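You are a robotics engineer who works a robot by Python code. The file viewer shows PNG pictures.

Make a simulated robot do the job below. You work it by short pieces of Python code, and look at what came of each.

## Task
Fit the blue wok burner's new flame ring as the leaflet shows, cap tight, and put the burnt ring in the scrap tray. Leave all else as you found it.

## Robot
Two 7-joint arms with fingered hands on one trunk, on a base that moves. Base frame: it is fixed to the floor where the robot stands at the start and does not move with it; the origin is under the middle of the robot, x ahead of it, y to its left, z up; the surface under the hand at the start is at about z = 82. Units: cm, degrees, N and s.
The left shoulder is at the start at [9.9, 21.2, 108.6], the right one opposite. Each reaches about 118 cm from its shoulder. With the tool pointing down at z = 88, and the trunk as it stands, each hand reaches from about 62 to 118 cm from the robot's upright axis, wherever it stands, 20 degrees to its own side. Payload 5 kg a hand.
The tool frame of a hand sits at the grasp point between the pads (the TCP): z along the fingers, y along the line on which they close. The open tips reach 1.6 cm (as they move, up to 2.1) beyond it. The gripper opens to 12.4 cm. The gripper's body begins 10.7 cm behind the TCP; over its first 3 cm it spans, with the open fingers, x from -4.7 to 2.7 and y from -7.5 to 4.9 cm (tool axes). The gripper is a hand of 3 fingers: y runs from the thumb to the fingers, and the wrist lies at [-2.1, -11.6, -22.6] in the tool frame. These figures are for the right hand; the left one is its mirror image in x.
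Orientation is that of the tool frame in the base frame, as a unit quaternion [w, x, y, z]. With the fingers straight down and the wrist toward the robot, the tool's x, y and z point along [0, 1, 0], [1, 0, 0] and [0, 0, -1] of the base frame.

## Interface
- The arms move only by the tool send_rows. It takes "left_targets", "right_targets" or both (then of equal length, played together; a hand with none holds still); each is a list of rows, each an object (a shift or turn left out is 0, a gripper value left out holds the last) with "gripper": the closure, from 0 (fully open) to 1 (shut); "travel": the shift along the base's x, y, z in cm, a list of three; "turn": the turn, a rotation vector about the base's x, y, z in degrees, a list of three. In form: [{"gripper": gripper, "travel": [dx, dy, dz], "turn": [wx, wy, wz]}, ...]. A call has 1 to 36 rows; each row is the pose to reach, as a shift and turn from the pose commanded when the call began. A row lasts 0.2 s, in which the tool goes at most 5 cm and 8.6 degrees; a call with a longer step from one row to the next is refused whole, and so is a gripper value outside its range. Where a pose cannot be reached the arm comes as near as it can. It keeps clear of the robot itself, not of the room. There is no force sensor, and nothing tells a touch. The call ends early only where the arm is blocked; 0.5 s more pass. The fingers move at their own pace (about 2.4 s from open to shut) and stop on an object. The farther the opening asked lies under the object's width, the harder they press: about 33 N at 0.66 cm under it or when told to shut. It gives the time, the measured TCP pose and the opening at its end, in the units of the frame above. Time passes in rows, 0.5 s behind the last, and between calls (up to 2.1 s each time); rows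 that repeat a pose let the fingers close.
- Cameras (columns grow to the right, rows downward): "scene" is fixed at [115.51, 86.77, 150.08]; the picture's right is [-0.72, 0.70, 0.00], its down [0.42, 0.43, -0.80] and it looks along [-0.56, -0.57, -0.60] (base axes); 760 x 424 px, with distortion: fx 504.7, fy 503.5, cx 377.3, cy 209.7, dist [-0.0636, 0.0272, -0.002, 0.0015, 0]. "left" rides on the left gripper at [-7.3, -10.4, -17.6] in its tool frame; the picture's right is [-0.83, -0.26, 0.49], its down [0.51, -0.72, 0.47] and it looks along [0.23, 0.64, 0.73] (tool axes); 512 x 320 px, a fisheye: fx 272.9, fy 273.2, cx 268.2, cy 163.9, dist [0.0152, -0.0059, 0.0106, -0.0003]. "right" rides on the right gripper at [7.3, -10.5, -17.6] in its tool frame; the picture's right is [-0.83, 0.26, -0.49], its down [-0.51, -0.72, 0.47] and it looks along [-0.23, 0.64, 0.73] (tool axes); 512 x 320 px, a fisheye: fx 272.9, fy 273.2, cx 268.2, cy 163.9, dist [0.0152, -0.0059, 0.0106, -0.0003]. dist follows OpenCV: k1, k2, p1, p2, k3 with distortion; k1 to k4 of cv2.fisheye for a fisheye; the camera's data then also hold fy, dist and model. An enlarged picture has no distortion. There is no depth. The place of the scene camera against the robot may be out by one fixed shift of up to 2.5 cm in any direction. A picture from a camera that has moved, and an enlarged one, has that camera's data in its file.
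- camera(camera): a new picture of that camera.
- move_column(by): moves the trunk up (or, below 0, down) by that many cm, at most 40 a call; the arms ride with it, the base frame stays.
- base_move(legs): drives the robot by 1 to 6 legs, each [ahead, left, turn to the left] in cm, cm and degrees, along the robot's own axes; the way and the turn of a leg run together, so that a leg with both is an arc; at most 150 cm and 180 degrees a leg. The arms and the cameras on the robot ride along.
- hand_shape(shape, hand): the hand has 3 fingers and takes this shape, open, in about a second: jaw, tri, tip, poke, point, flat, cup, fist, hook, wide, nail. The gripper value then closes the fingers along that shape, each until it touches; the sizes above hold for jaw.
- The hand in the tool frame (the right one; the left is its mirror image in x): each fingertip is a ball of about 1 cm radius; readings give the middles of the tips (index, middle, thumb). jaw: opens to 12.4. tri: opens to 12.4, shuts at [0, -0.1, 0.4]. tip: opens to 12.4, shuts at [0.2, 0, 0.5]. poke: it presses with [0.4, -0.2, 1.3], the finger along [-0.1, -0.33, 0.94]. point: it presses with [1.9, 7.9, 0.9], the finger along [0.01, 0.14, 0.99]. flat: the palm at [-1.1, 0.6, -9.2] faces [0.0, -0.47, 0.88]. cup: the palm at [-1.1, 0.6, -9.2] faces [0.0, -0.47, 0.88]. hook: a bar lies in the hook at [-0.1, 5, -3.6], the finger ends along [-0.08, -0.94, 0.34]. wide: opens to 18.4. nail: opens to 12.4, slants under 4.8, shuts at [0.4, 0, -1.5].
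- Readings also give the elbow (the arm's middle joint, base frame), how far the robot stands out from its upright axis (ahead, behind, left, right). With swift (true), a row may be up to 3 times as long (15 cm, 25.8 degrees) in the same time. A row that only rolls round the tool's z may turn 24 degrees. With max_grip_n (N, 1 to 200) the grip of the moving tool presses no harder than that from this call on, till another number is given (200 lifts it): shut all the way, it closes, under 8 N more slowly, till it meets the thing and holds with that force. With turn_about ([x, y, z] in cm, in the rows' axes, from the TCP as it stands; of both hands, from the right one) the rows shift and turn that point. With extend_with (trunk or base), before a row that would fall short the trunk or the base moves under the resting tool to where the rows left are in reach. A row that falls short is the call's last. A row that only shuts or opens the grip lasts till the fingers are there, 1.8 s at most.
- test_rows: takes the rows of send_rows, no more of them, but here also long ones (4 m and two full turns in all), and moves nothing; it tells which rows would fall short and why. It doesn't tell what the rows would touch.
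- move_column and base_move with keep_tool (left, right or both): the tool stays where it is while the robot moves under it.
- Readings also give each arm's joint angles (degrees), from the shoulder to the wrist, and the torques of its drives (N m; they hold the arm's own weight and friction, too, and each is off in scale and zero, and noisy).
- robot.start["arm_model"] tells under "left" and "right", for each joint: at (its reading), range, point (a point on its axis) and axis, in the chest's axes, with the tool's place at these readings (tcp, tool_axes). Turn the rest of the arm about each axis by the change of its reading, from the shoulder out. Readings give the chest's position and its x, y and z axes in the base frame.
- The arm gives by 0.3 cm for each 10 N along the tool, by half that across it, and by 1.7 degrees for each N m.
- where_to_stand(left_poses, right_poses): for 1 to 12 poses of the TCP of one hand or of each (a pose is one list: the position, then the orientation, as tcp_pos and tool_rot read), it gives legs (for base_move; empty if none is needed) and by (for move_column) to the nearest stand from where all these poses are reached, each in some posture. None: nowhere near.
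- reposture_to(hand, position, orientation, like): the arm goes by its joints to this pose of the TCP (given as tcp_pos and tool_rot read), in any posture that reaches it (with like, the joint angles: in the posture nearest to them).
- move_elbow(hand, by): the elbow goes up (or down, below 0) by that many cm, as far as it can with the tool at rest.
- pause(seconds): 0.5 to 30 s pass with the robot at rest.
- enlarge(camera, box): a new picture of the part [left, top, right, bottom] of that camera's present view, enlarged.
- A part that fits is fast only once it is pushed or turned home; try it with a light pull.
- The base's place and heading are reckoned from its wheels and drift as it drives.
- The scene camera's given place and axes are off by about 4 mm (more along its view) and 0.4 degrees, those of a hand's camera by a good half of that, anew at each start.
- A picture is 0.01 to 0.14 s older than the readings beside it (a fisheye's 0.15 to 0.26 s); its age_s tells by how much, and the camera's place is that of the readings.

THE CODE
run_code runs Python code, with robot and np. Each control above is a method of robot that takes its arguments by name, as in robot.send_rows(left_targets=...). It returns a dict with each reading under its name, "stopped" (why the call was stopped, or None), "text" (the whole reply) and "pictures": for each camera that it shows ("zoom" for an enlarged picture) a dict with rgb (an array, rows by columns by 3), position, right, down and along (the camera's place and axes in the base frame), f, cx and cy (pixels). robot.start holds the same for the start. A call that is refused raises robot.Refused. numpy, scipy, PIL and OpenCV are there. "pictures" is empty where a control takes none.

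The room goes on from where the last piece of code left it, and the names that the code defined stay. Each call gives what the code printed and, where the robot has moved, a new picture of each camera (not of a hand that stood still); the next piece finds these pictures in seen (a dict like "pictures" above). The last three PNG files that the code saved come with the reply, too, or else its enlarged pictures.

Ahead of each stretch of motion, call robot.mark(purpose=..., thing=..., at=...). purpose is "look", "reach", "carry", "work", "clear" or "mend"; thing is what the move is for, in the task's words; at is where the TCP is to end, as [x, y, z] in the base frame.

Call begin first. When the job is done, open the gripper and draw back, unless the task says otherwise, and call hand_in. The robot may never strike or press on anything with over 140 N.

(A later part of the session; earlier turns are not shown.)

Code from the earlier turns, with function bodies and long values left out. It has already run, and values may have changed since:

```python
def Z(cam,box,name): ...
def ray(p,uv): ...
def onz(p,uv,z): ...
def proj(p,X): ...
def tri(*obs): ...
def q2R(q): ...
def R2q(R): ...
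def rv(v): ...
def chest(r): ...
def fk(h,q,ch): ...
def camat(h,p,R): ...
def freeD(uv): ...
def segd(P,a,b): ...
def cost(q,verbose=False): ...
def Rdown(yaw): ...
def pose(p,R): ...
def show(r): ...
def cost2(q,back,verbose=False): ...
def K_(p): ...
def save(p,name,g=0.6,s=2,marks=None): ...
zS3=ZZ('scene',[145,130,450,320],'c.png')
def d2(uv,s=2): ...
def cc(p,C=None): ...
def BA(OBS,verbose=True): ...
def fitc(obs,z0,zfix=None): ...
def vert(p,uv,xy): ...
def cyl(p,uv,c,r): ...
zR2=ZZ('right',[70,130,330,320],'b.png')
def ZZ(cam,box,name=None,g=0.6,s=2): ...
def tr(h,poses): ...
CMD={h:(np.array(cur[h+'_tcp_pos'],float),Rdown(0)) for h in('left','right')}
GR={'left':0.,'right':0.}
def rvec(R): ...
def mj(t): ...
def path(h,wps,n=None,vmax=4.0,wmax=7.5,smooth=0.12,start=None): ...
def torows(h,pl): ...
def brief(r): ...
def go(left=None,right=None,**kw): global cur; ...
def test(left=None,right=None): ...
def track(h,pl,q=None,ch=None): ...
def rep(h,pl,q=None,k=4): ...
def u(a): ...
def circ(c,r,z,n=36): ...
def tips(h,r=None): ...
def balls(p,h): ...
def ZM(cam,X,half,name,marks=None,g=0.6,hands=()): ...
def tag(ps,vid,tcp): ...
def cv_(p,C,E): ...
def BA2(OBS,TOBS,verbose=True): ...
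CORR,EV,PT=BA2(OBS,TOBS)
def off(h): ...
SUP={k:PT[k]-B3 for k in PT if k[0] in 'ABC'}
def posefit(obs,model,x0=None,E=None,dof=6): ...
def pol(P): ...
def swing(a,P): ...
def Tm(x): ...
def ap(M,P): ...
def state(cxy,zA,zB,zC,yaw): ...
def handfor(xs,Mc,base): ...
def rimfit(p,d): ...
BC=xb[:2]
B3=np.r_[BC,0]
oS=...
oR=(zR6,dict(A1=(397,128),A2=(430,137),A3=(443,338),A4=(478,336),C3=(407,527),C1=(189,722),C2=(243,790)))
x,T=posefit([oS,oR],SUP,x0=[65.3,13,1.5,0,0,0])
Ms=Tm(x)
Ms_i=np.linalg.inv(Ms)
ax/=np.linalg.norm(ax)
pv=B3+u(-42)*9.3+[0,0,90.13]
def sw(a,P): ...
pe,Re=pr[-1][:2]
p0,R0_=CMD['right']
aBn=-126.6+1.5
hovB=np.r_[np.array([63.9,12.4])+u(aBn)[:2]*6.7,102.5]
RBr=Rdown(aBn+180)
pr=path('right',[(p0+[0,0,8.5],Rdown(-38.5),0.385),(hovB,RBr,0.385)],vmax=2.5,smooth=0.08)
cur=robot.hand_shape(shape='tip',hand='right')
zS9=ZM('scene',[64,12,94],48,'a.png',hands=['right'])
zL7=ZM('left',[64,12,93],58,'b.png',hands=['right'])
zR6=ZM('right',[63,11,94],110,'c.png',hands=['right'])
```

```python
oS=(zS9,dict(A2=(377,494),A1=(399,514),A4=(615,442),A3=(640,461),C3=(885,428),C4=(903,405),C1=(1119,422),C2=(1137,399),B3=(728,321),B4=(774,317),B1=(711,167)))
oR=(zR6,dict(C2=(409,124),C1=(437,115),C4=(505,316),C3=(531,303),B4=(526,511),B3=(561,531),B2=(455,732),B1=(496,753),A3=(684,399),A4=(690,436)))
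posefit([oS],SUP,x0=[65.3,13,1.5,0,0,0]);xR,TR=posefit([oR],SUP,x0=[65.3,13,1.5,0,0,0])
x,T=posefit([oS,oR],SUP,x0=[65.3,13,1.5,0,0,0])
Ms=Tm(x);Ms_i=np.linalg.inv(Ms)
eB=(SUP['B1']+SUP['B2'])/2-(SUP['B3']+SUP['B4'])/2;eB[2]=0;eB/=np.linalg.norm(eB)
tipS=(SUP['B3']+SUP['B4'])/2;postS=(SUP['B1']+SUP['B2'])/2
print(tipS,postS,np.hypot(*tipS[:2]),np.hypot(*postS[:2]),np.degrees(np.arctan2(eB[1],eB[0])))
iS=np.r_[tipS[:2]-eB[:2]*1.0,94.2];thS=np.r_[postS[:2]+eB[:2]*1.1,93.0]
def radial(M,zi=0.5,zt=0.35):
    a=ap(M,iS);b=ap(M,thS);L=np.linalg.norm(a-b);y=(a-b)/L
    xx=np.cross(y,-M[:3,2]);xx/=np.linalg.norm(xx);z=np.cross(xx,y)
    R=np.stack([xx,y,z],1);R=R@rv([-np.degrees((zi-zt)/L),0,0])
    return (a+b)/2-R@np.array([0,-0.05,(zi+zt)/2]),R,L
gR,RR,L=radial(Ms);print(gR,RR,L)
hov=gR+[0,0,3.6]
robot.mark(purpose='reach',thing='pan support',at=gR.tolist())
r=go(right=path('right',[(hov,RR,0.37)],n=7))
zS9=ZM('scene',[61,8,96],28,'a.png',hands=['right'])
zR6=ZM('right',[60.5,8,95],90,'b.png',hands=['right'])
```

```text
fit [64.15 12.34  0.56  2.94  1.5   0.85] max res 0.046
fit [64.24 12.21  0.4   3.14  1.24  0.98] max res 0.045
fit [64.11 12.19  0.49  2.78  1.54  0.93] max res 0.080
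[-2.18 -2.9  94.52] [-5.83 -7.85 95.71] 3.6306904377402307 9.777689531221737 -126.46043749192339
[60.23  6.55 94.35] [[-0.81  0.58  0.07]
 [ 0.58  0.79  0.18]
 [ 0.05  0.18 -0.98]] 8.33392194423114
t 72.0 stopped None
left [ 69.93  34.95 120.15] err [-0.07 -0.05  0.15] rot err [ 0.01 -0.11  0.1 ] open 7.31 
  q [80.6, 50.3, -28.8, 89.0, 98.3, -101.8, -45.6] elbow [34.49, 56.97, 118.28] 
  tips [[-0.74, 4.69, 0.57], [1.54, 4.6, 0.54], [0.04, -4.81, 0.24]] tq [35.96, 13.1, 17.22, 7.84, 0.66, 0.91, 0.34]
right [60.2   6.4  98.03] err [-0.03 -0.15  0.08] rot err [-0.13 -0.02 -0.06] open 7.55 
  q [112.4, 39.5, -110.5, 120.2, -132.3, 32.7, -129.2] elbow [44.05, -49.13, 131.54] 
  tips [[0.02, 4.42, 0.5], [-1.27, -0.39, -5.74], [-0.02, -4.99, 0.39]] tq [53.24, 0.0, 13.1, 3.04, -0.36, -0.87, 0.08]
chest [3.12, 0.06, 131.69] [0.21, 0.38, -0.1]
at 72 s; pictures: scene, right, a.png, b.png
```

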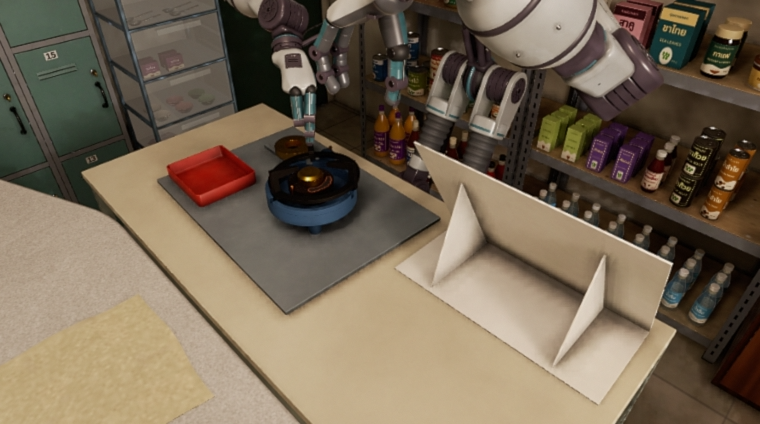

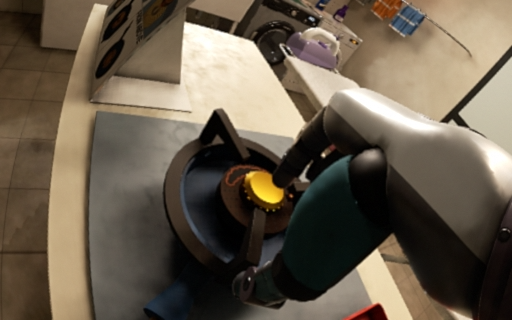

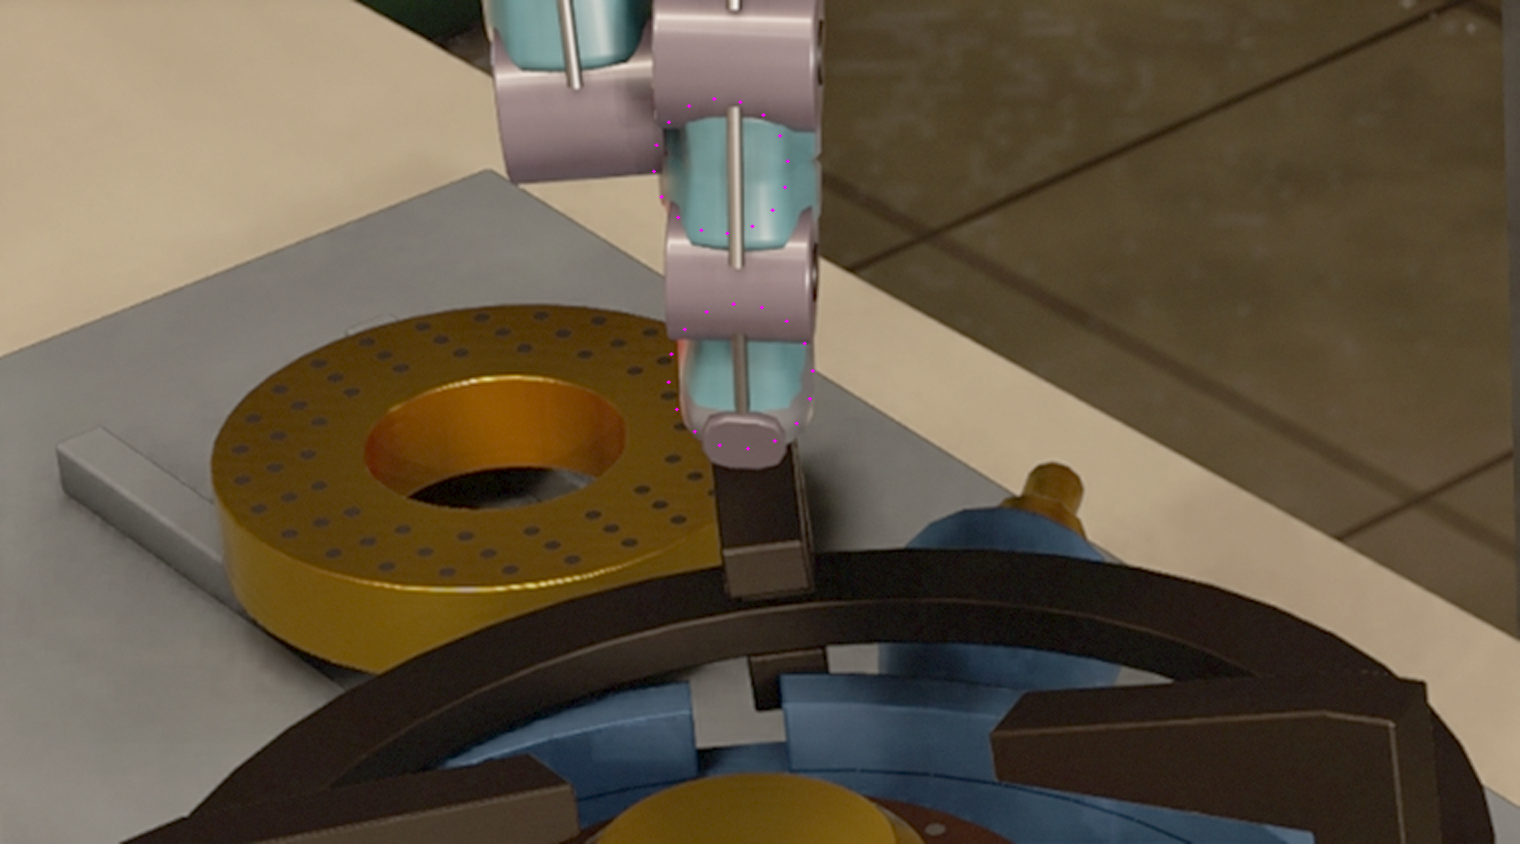

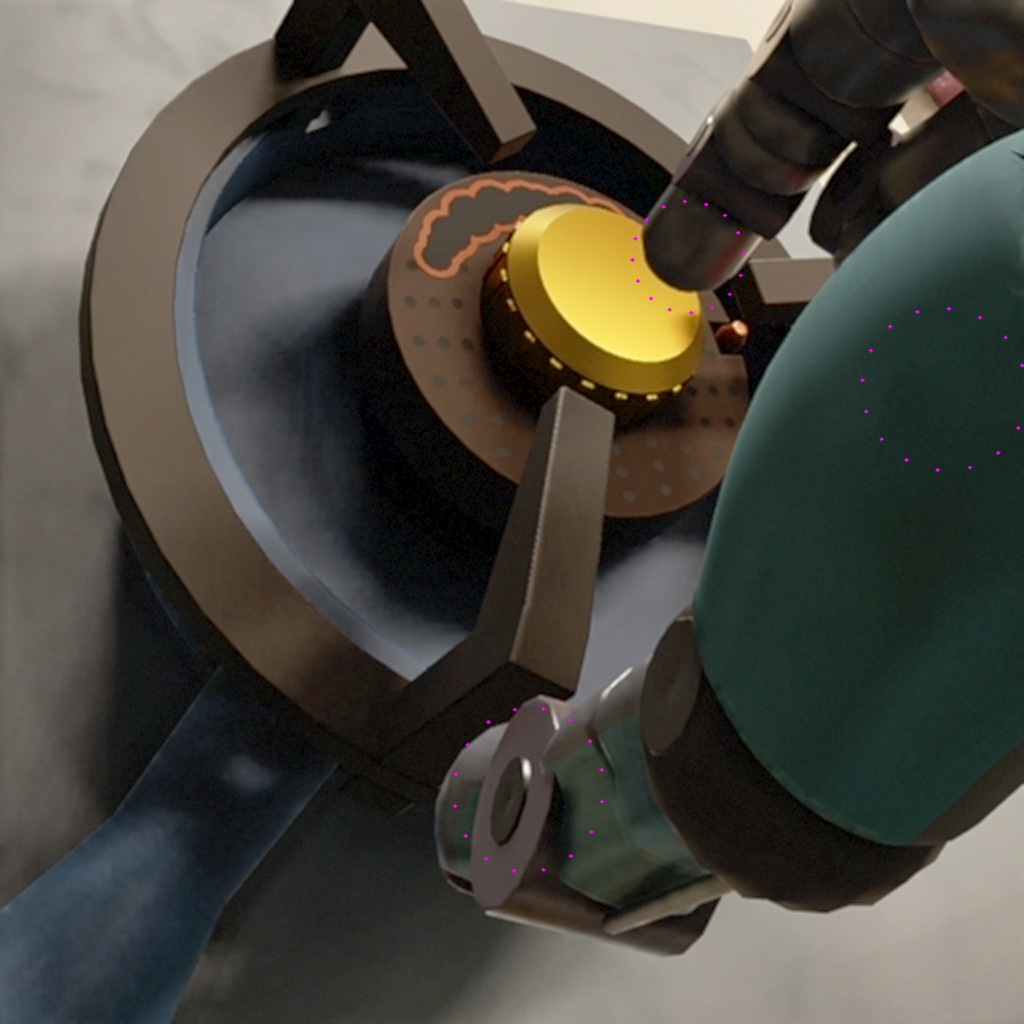

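```python
oR=(zR6,dict(C4=(500,145),C3=(535,128),B4=(563,387),B3=(614,414),B2=(509,660),B1=(573,692),A3=(747,260),A4=(765,304)))
xR,TR=posefit([oR],SUP,x0=x)
def inB(M,P):
    q=ap(np.linalg.inv(M),P);return np.array([q@eB,(q-(tipS+postS)/2)@np.cross([0,0,1],eB),q[2]])
for t in tips('right')[[0,2]]:
    t2=t+gR-CMD['right'][0];print('joint',inB(Ms,t2),'handcam',inB(Tm(xR),t2))
```

```text
fit [64.17 12.18  0.54  2.68  1.56  0.68] max res 0.036
joint [ 2.47  0.04 94.32] handcam [ 2.51  0.   94.26]
joint [11.78  0.08 92.92] handcam [11.81  0.08 92.85]
at 72 s; pictures: none, as the robot has not moved
```

```python
g1=gR+RR@np.array([0,0.28,0])+[0,0,-0.06];g2=gR+RR@np.array([0,0.15,0])+[0,0,-0.06]
robot.mark(purpose='reach',thing='pan support',at=g2.tolist())
pr=path('right',[(g1+[0,0,2.8],RR,0.37),(g1,RR,0.37)],vmax=1.0,smooth=0.05)
pr+=[(g2,RR,0.42),(g2,RR,1.0),(g2,RR,1.0)]
r=go(right=pr)
for t in tips('right')[[0,2]]: print(inB(Ms,t))
zS9=ZM('scene',[63,11,93],42,'a.png',hands=['right'])
zR6=ZM('right',[61,9,94],110,'b.png',hands=['right'])
zL7=ZM('left',[61,8,94],35,'c.png',hands=['right'])
```

```text
t 75.4 stopped None
left [ 69.94  34.93 120.16] err [-0.06 -0.07  0.16] rot err [ 0.01 -0.11  0.1 ] open 7.31 
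  q [81.3, 50.3, -28.7, 89.2, 98.5, -102.1, -45.3] elbow [34.39, 56.81, 117.57] 
  tips [[-0.74, 4.69, 0.57], [1.54, 4.6, 0.54], [0.04, -4.81, 0.24]] tq [36.65, 13.53, 17.0, 8.93, 0.6, 0.94, 0.3]
right [60.24  6.48 94.34] err [-0.08 -0.19  0.02] rot err [-0.31  0.17 -0.16] open 5.3 
  q [109.3, 38.9, -110.6, 118.9, -136.9, 32.3, -127.7] elbow [44.42, -48.64, 128.4] 
  tips [[0.22, 3.65, 0.51], [-1.22, -0.48, -6.85], [0.11, -3.79, 0.4]] tq [57.13, -1.66, 15.07, 4.92, -0.38, -1.33, 0.12]
chest [3.35, 0.04, 131.52] [0.21, 0.38, -0.1]
[ 3.14 -0.16 94.08]
[10.51 -0.07 93.03]
at 75 s; pictures: scene, right, a.png, b.png, c.png
```

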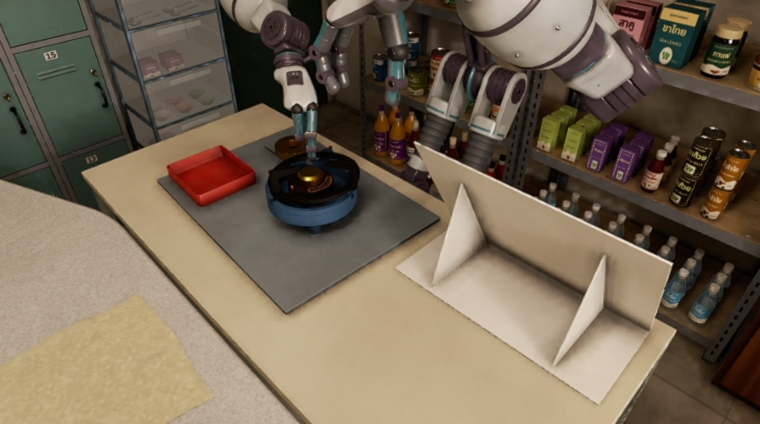

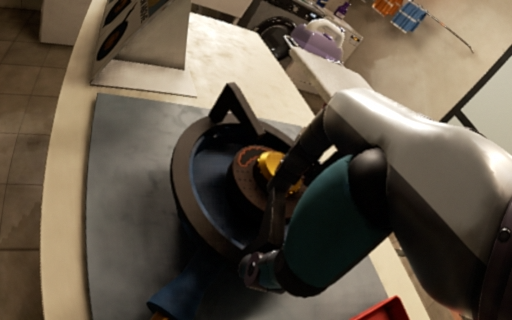

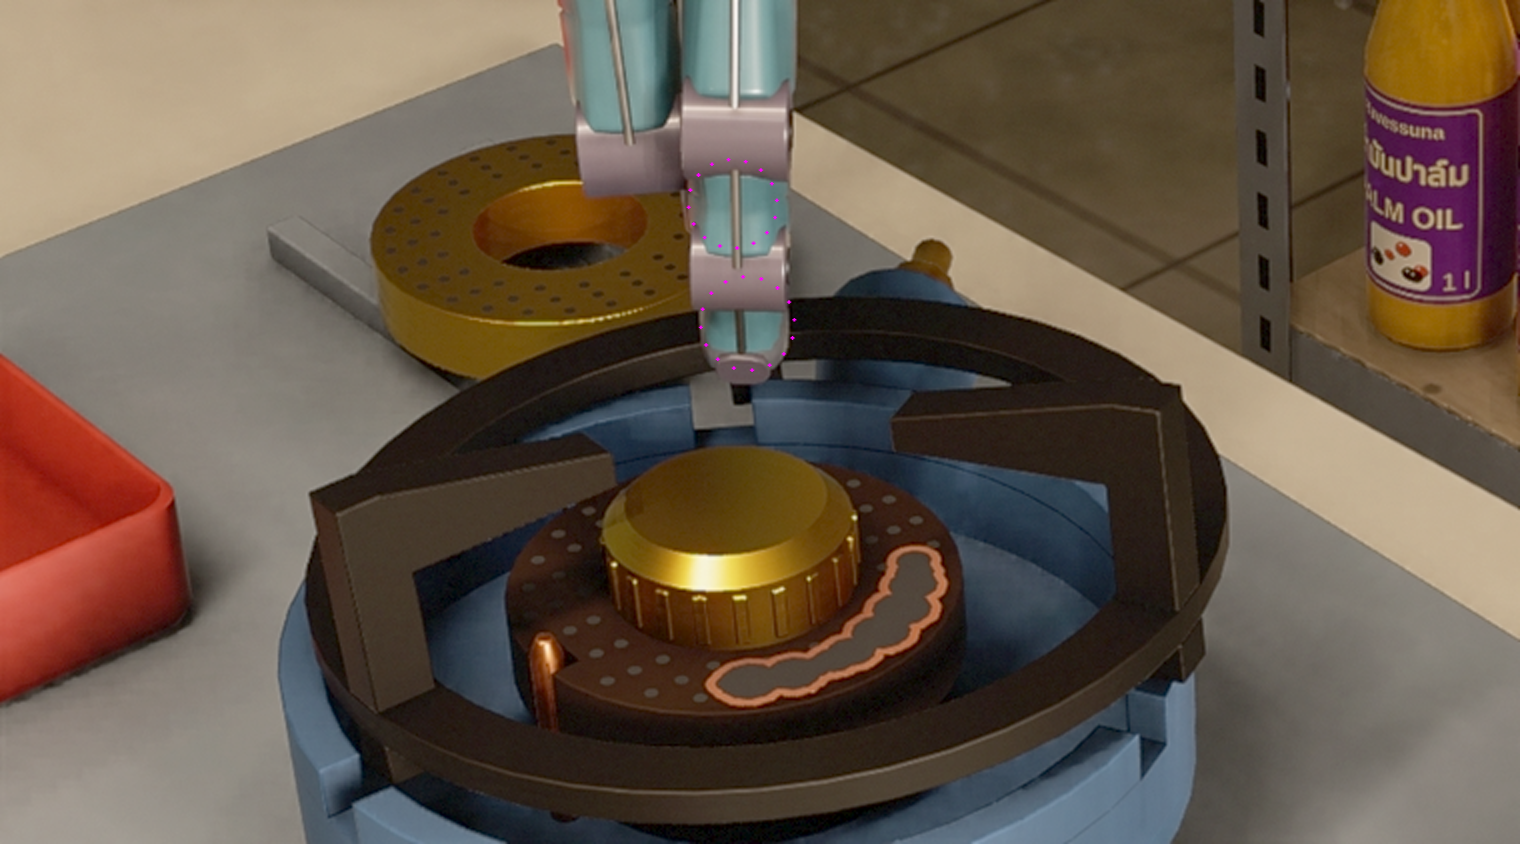

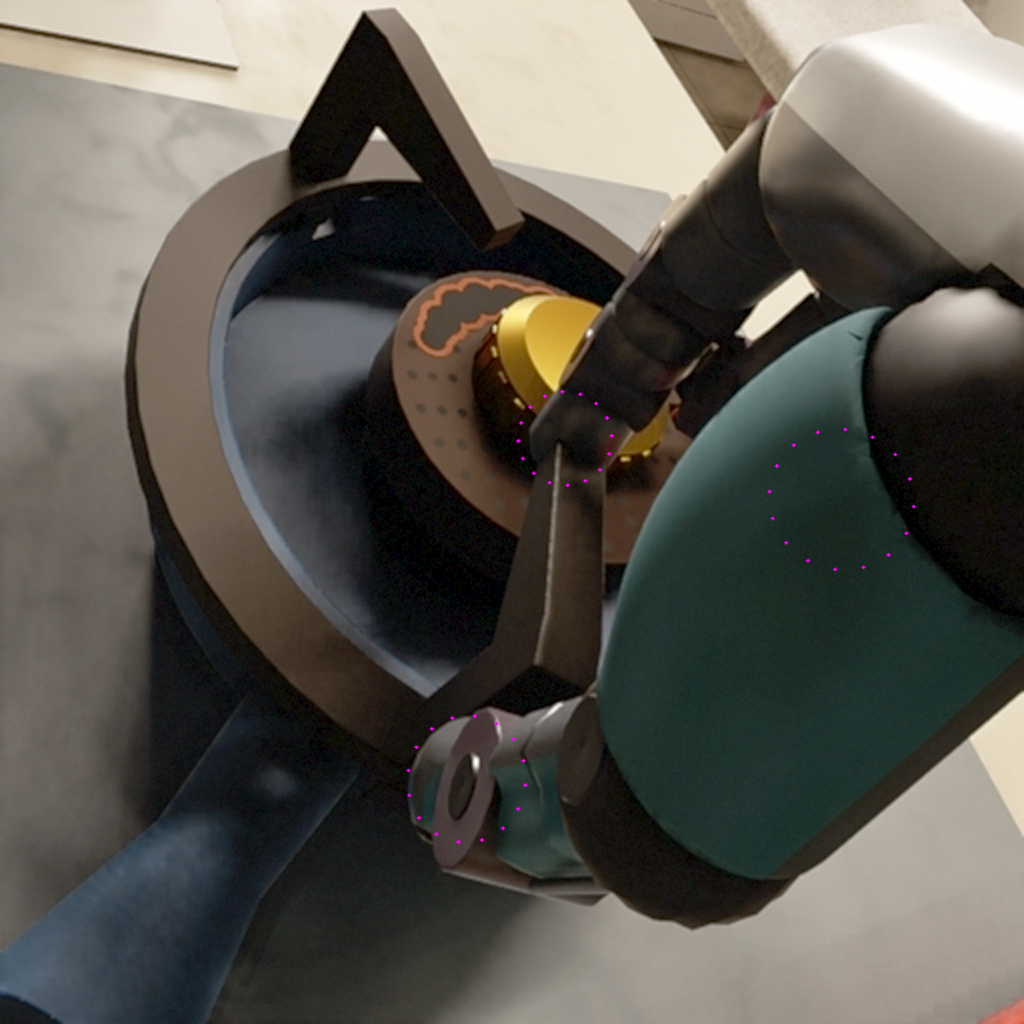

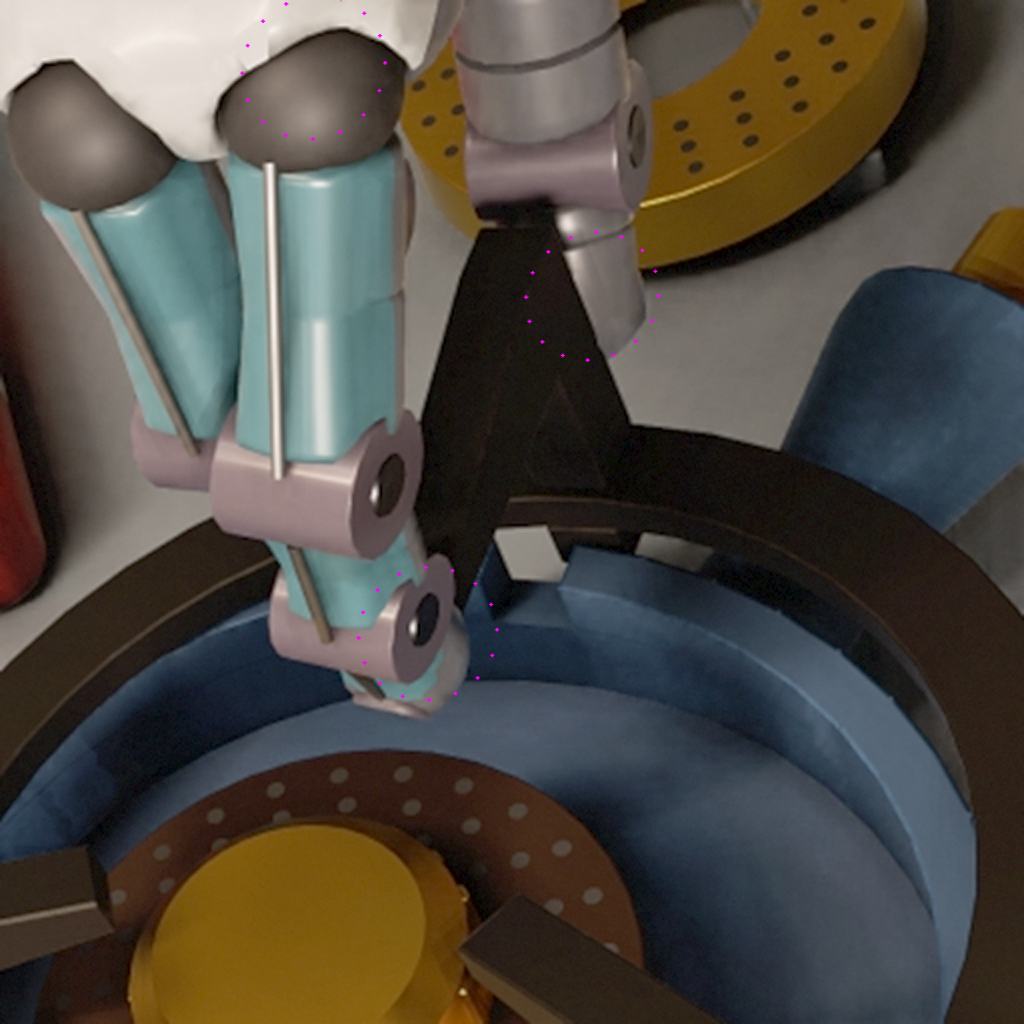

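```python
g3=g2+[0,0,2.0]
robot.mark(purpose='carry',thing='pan support',at=g3.tolist())
r=go(right=path('right',[(g3,RR)],vmax=0.7))
zS9=ZM('scene',[63,11,94],44,'a.png',hands=['right'])
zR6=ZM('right',[61,9,96],110,'b.png',hands=['right'])
```

```text
t 77.1 stopped None
left [ 69.96  34.83 120.02] err [-0.04 -0.17  0.02] rot err [ 0.01 -0.11  0.1 ] open 7.31 
  q [81.8, 50.3, -28.5, 89.3, 98.5, -102.3, -45.1] elbow [34.76, 56.79, 117.76] 
  tips [[-0.74, 4.69, 0.57], [1.54, 4.6, 0.54], [0.04, -4.81, 0.24]] tq [36.85, 13.16, 16.47, 7.82, 0.67, 0.88, 0.24]
right [60.35  6.71 96.52] err [0.03 0.04 0.2 ] rot err [-0.02  0.31 -0.03] open 5.32 
  q [113.2, 38.9, -111.7, 120.0, -134.2, 32.1, -127.3] elbow [44.74, -48.58, 130.83] 
  tips [[0.23, 3.82, 0.48], [-1.31, -0.39, -7.06], [-0.06, -3.74, 0.44]] tq [62.08, -0.95, 17.17, 3.34, -0.59, -1.74, 0.31]
chest [3.51, 0.06, 131.15] [0.21, 0.38, -0.1]
at 77 s; pictures: scene, right, a.png, b.png
```

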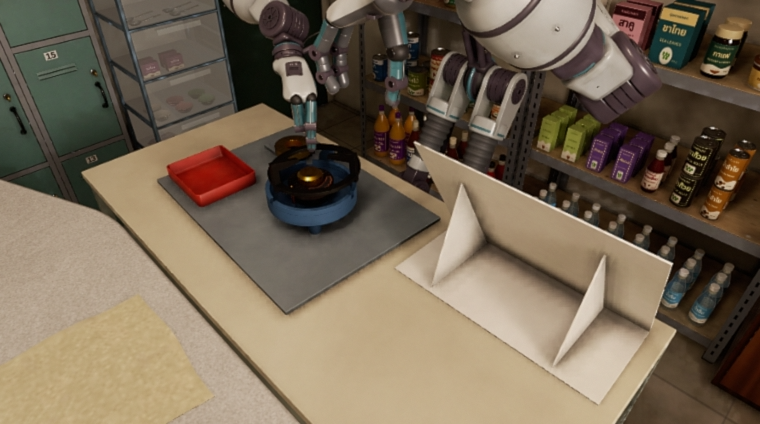

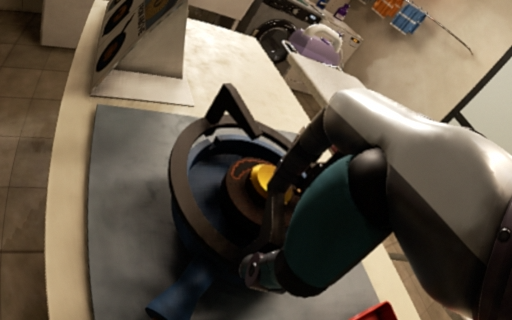

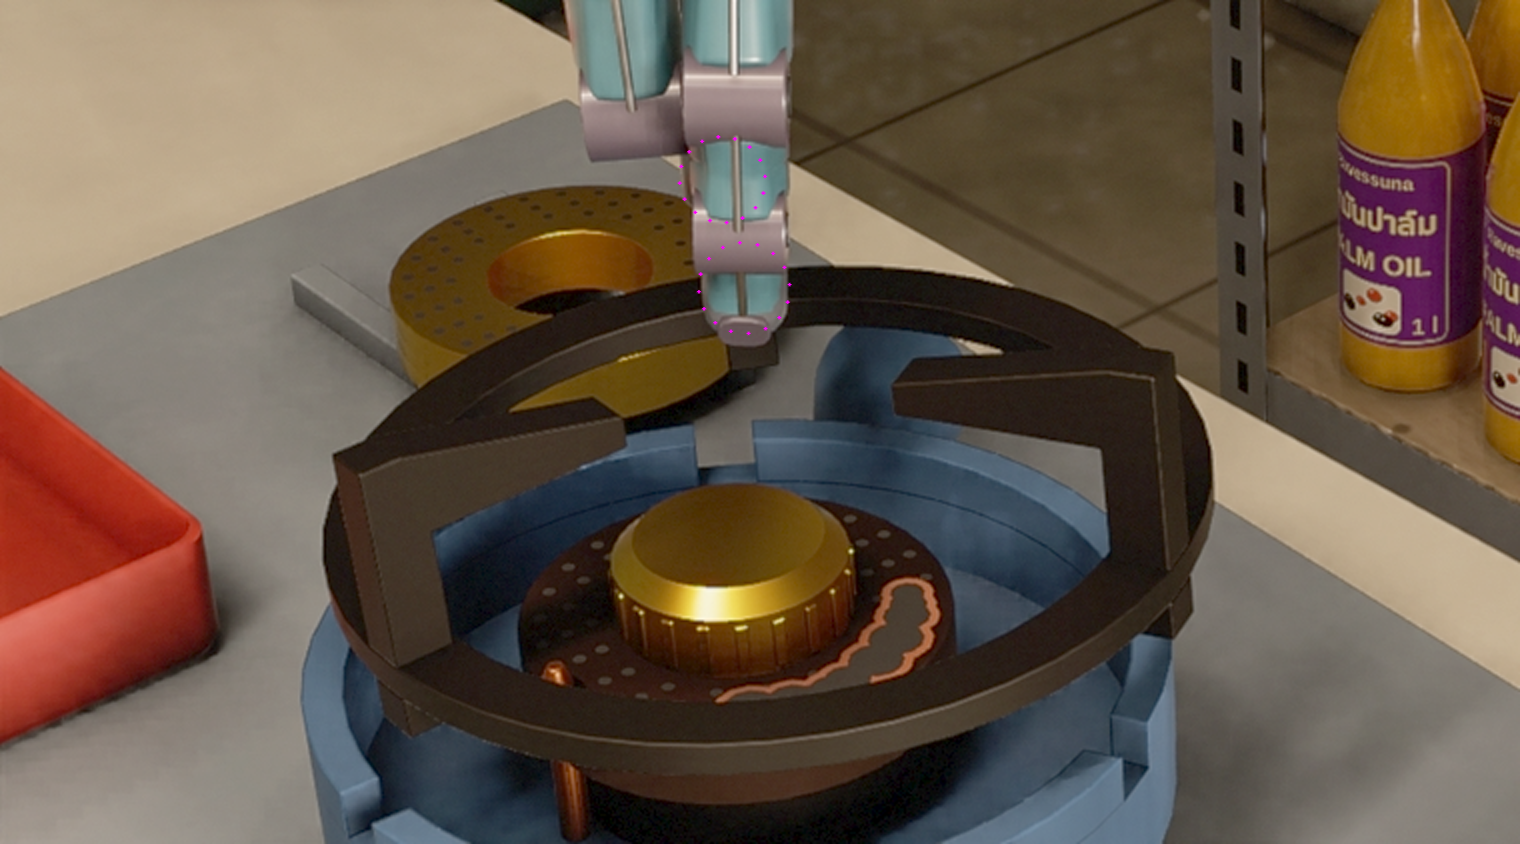

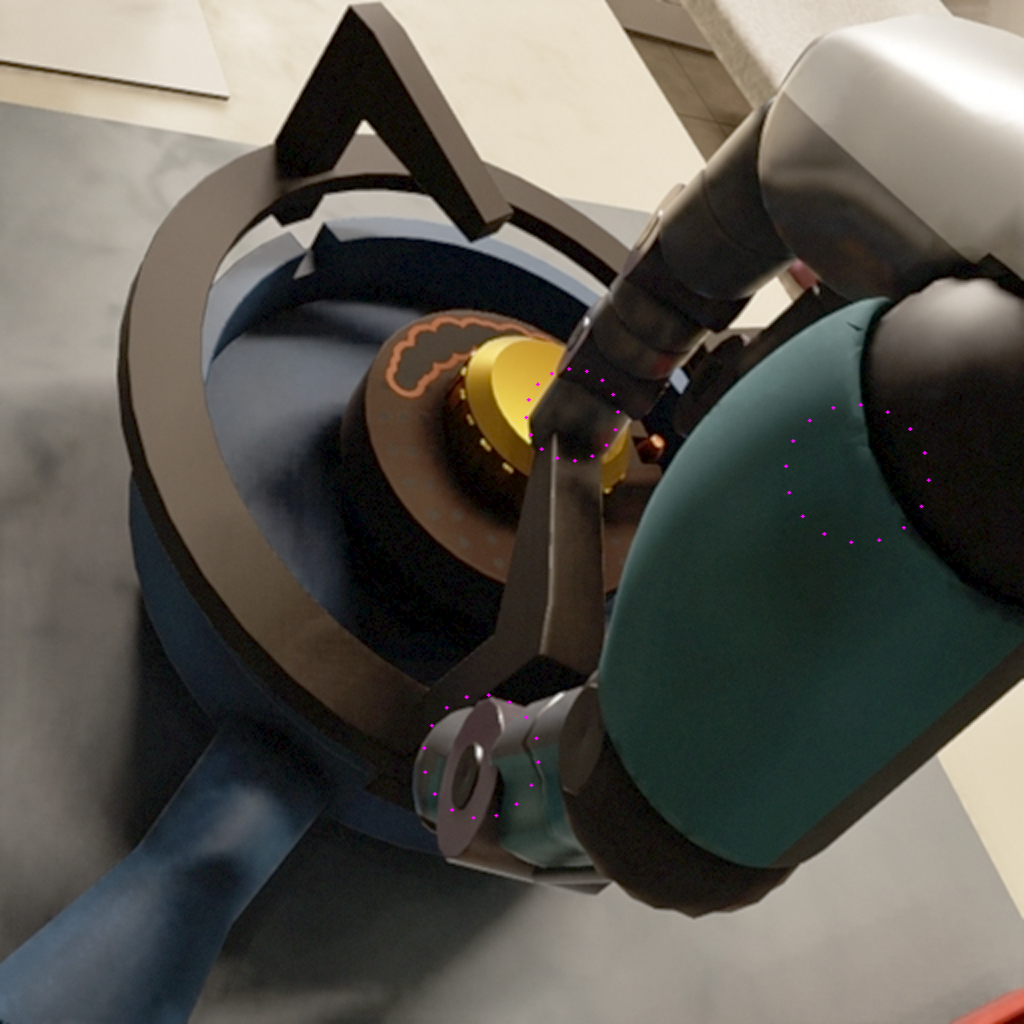

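```python
oS=(zS9,dict(A2=(333,454),A1=(358,475),A4=(597,397),A3=(624,418),C3=(892,386),C4=(911,359),C1=(1153,378),C2=(1174,352)))
oR=(zR6,dict(C2=(349,5),C1=(381,3),C4=(487,224),C3=(513,211),B4=(554,434),B2=(541,653)))
x,T=posefit([oS,oR],SUP,x0=x)
Ms=Tm(x)
print('mat thickness',onz(cc(zS3),d2((718,803)),83.0),vert(zS3,(720,815),onz(cc(zS3),d2((718,803)),83.0)[:2]))
zR2['vid']='R1';q=cv_(zR2,CORR,EV)
print('edge',onz(q,d2([(900,295),(770,805),(712,1023)]),82.2),'mat',onz(q,d2([(650,182),(400,560),(82,1020)]),83.0))
base=(np.array(cur['right_tcp_pos']),CMD['right'][1])
def sup_at(c,zlug,yaw): return np.r_[c,zlug-89.1,0,0,yaw]
PK=np.array([58,-33.3]);PKyaw=-17
W=[handfor(s,Ms,base) for s in(sup_at([64.2,12.0],95.0,0.9),sup_at([62,0],95.0,-4),sup_at([58.5,-28],91.5,-15),sup_at(PK,87,PKyaw),sup_at(PK,84.0,PKyaw))]
pr=path('right',W,vmax=2.6,smooth=0.12);test(right=pr);rep('right',pr)
robot.mark(purpose='carry',thing='pan support',at=(W[-1][0]-[0,0,1.8]).tolist())
r=go(right=pr)
zS9=ZM('scene',[58,-33,87],36,'a.png',hands=['right'])
zR6=ZM('right',[56,-32,87],130,'b.png',hands=['right'])
```

```text
fit [64.14 12.43  2.42  2.14  0.8   2.55] max res 0.132
mat thickness [87.58 32.6  83.  ] [87.58 32.6  82.28]
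edge [[ 88.53 -42.13  82.2 ]
 [ 57.34 -42.38  82.2 ]
 [ 49.75 -42.33  82.2 ]] mat [[ 84.89 -23.2   83.  ]
 [ 60.2  -22.38  83.  ]
 [ 45.41 -21.54  83.  ]]
24 every row is in reach
0 [ 114.   39. -111.  121. -135.   33. -127.] el [ 45. -49. 131.] wr [ 54.  -8. 117.] e0.0 leaf 46.6
4 [ 118.   47. -112.  127. -133.   37. -127.] el [ 41. -54. 133.] wr [ 51. -13. 120.] e0.0 leaf 52.5
8 [ 120.   60. -116.  132. -132.   34. -132.] el [ 32. -61. 133.] wr [ 48. -22. 120.] e0.0 leaf 61.7
12 [ 123.   73. -122.  133. -127.   31. -144.] el [ 22. -66. 132.] wr [ 46. -31. 119.] e0.0 leaf 70.7
16 [ 125.   86. -125.  132. -115.   29. -162.] el [ 12. -69. 130.] wr [ 43. -40. 117.] e0.0 leaf 79.8
20 [  93.   92.  -98.  127. -114.   23. -170.] el [  7. -69. 129.] wr [ 41. -46. 113.] e2.3 leaf 83.3
23 [  58.   91.  -68.  125. -115.   18. -170.] el [  8. -69. 129.] wr [ 41. -48. 109.] e1.5 leaf 83.3
t 85.5 stopped None
left [ 69.96  34.8  120.03] err [-0.04 -0.2   0.03] rot err [ 0.01 -0.11  0.1 ] open 7.31 
  q [81.8, 50.4, -28.6, 89.3, 98.6, -102.2, -45.1] elbow [34.69, 57.12, 117.57] 
  tips [[-0.74, 4.69, 0.57], [1.54, 4.6, 0.54], [0.04, -4.81, 0.24]] tq [35.59, 14.08, 16.57, 7.51, 0.72, 1.01, 0.23]
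right [ 52.47 -37.46  89.13] err [-0.04 -0.16 -0.02] rot err [-0.03  0.1  -0.18] open 5.13 
  q [17.8, 92.0, -28.5, 124.0, -112.1, 16.9, -172.5] elbow [8.23, -68.91, 130.35] 
  tips [[0.03, 3.82, 0.48], [-1.31, -0.39, -7.06], [-0.06, -3.94, 0.33]] tq [29.13, 44.16, 15.08, 7.14, 0.37, -2.41, 0.25]
chest [3.51, 0.02, 131.18] [0.21, 0.38, -0.1]
at 86 s; pictures: scene, right, a.png, b.png
```

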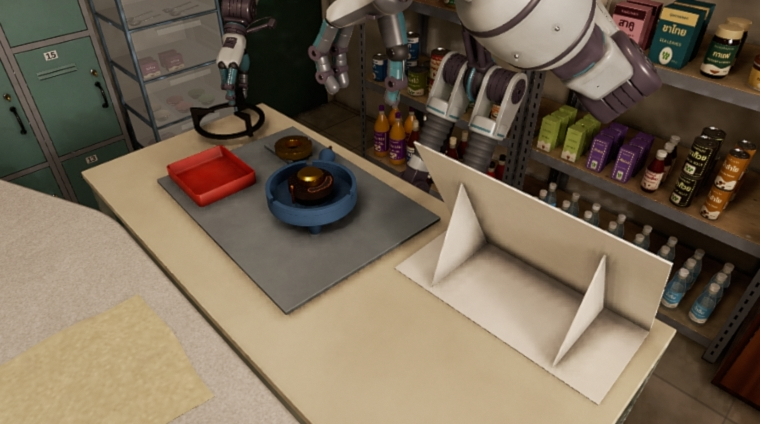

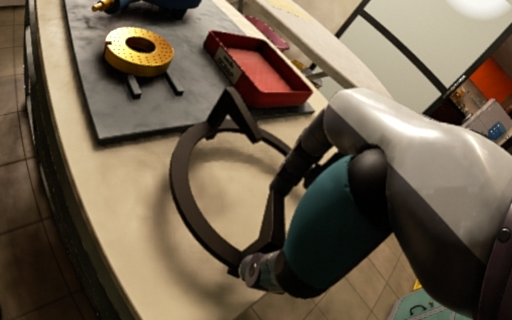

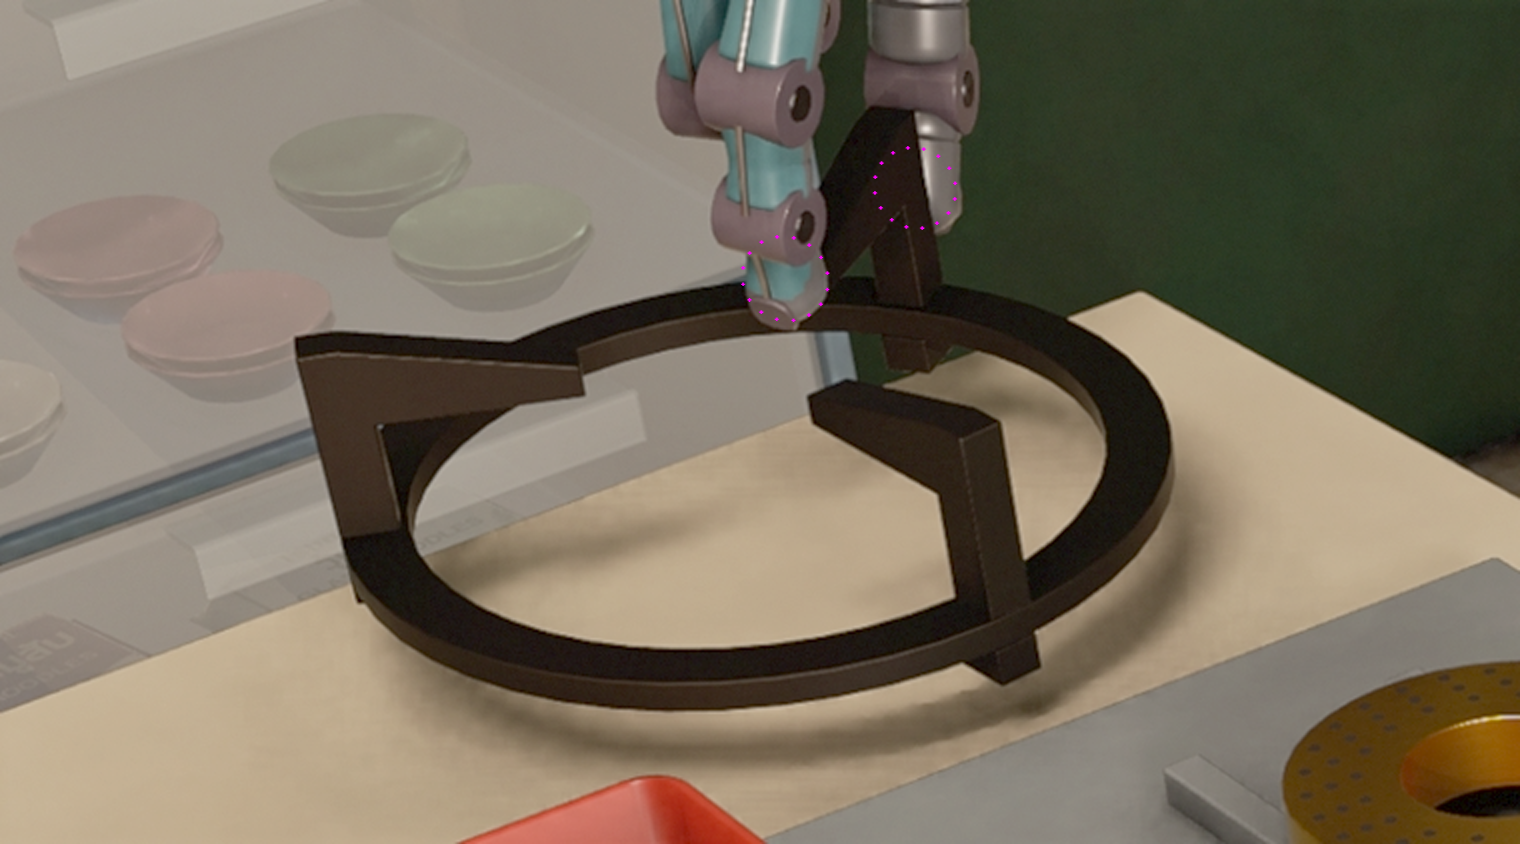

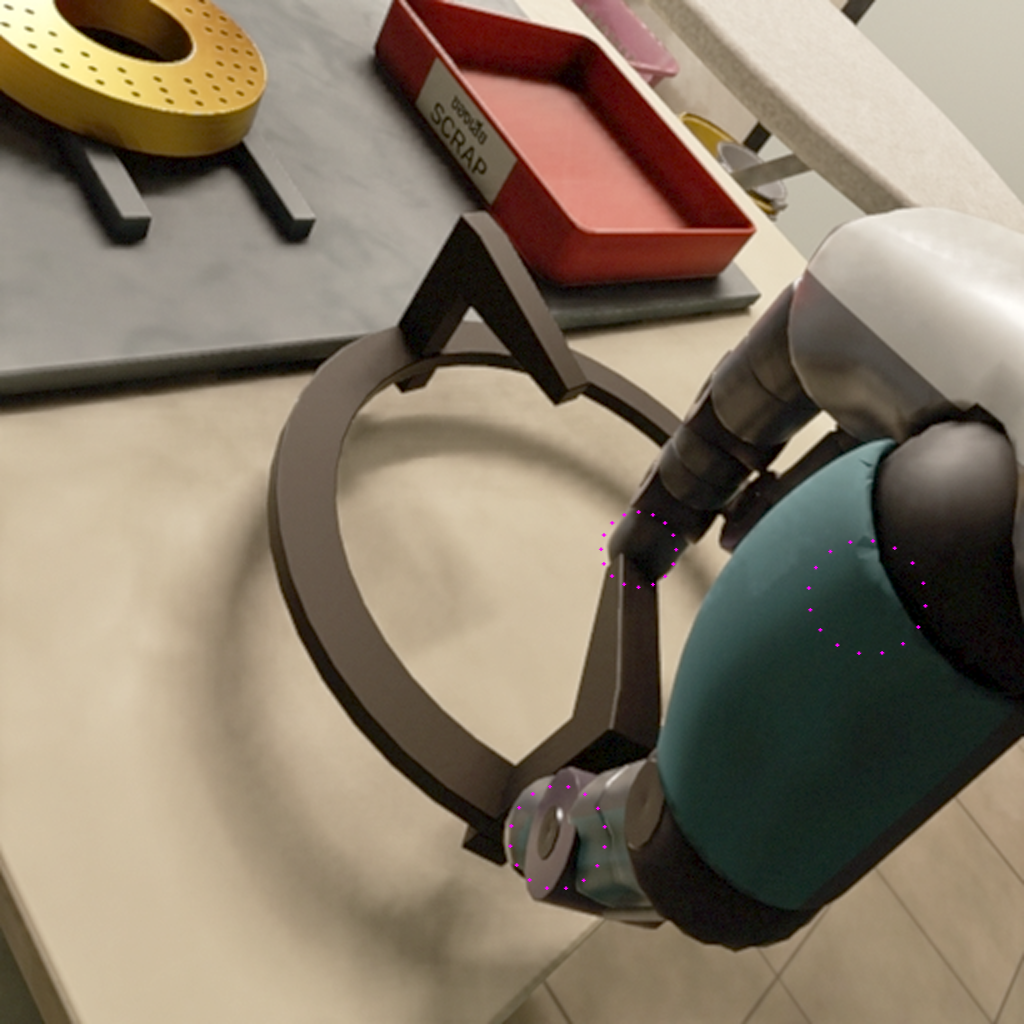

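```python
oS=(zS9,dict(A2=(297,337),A1=(298,358),A4=(578,348),A3=(580,368),C3=(808,398),C4=(847,380),C1=(960,435),C2=(1000,420),B1=(869,108),B2=(913,108)))
oR=(zR6,dict(C2=(461,215),C1=(488,212),C4=(566,390),C3=(587,382),B4=(621,553),B2=(612,730)))
x,T=posefit([oS,oR],SUP,x0=[58,-33,-5,0,0,-17])
Ms=Tm(x)
for a in (-6.55,113.2,-126.6): print('lug',a,T(u(a)*8.3+[0,0,89.1]),T(u(a)*9.7+[0,0,89.1]))
base=(np.array(cur['right_tcp_pos']),CMD['right'][1])
PKyaw=-21;PK=np.array([58,-33.5])
W=[handfor(sup_at(PK,82.2,PKyaw),Ms,base)];print(W[0][0])
pr=path('right',W,vmax=0.7,wmax=2);test(right=pr)
```

```text
fit [ 58.06 -33.58  -5.25  -1.74   1.09 -19.49] max res 0.198
lug -6.55 [ 65.47 -37.28  83.77] [ 66.73 -37.9   83.76]
lug 113.2 [ 57.47 -25.36  83.65] [ 57.38 -23.96  83.61]
lug -126.6 [ 51.13 -38.26  84.14] [ 49.97 -39.04  84.19]
[ 52.23 -37.31  87.24]
6 every row is in reach
at 86 s; pictures: scene
```

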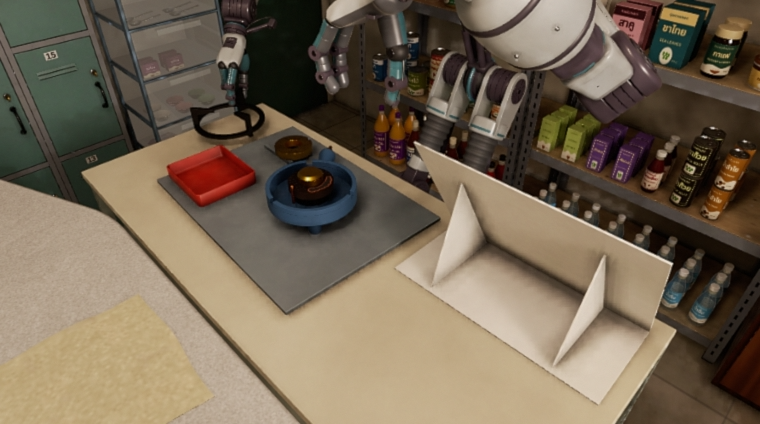

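```python
robot.mark(purpose='carry',thing='pan support',at=W[0][0].tolist())
r=go(right=pr)
PARK=CMD['right']
robot.mark(purpose='clear',thing='pan support',at=(W[0][0]+[0,0,5]).tolist())
p0,R0_=CMD['right']
r=go(right=[(p0,R0_,0.33)])
zS9=ZM('scene',[58,-33,86],36,'a.png',hands=['right'])
zR6=ZM('right',[56,-32,86],130,'b.png',hands=['right'])
```

```text
t 87.6 stopped None
left [ 69.93  34.81 120.01] err [-0.07 -0.19  0.01] rot err [0.11 0.01 0.1 ] open 7.31 
  q [81.7, 50.2, -28.5, 89.1, 98.5, -102.5, -45.0] elbow [34.79, 56.64, 117.6] 
  tips [[-0.74, 4.69, 0.57], [1.54, 4.6, 0.54], [0.04, -4.81, 0.24]] tq [36.41, 13.89, 16.93, 7.53, 0.77, 0.91, 0.28]
right [ 52.19 -37.27  87.35] err [-0.04  0.04  0.11] rot err [-0.25  0.14  0.2 ] open 5.13 
  q [19.8, 91.2, -33.3, 123.5, -120.8, 13.4, -165.0] elbow [8.47, -69.16, 129.29] 
  tips [[0.03, 3.82, 0.48], [-1.31, -0.39, -7.06], [-0.06, -3.94, 0.33]] tq [29.59, 44.44, 14.48, 8.44, 0.07, -2.48, 0.36]
chest [3.49, 0.01, 131.18] [0.21, 0.38, -0.1]
t 89.9 stopped None
left [ 69.86  34.91 119.97] err [-0.14 -0.09 -0.03] rot err [0.11 0.01 0.1 ] open 7.31 
  q [81.7, 50.2, -28.5, 89.1, 98.5, -102.5, -45.0] elbow [34.79, 56.64, 117.6] 
  tips [[-0.74, 4.69, 0.57], [1.54, 4.6, 0.54], [0.04, -4.81, 0.24]] tq [36.46, 14.08, 16.83, 7.95, 0.73, 0.76, 0.32]
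right [ 52.18 -37.22  87.4 ] err [-0.05  0.09  0.16] rot err [-0.25  0.14  0.2 ] open 8.43 
  q [19.7, 91.1, -33.2, 123.4, -120.6, 13.5, -165.2] elbow [8.47, -69.16, 129.29] 
  tips [[-0.04, 5.06, 0.49], [-1.35, -0.41, -5.72], [0.01, -5.31, 0.37]] tq [22.49, 44.43, 12.11, 6.0, 0.21, -1.09, 0.1]
chest [3.42, -0.01, 131.15] [0.21, 0.38, -0.1]
at 90 s; pictures: scene, right, a.png, b.png
```

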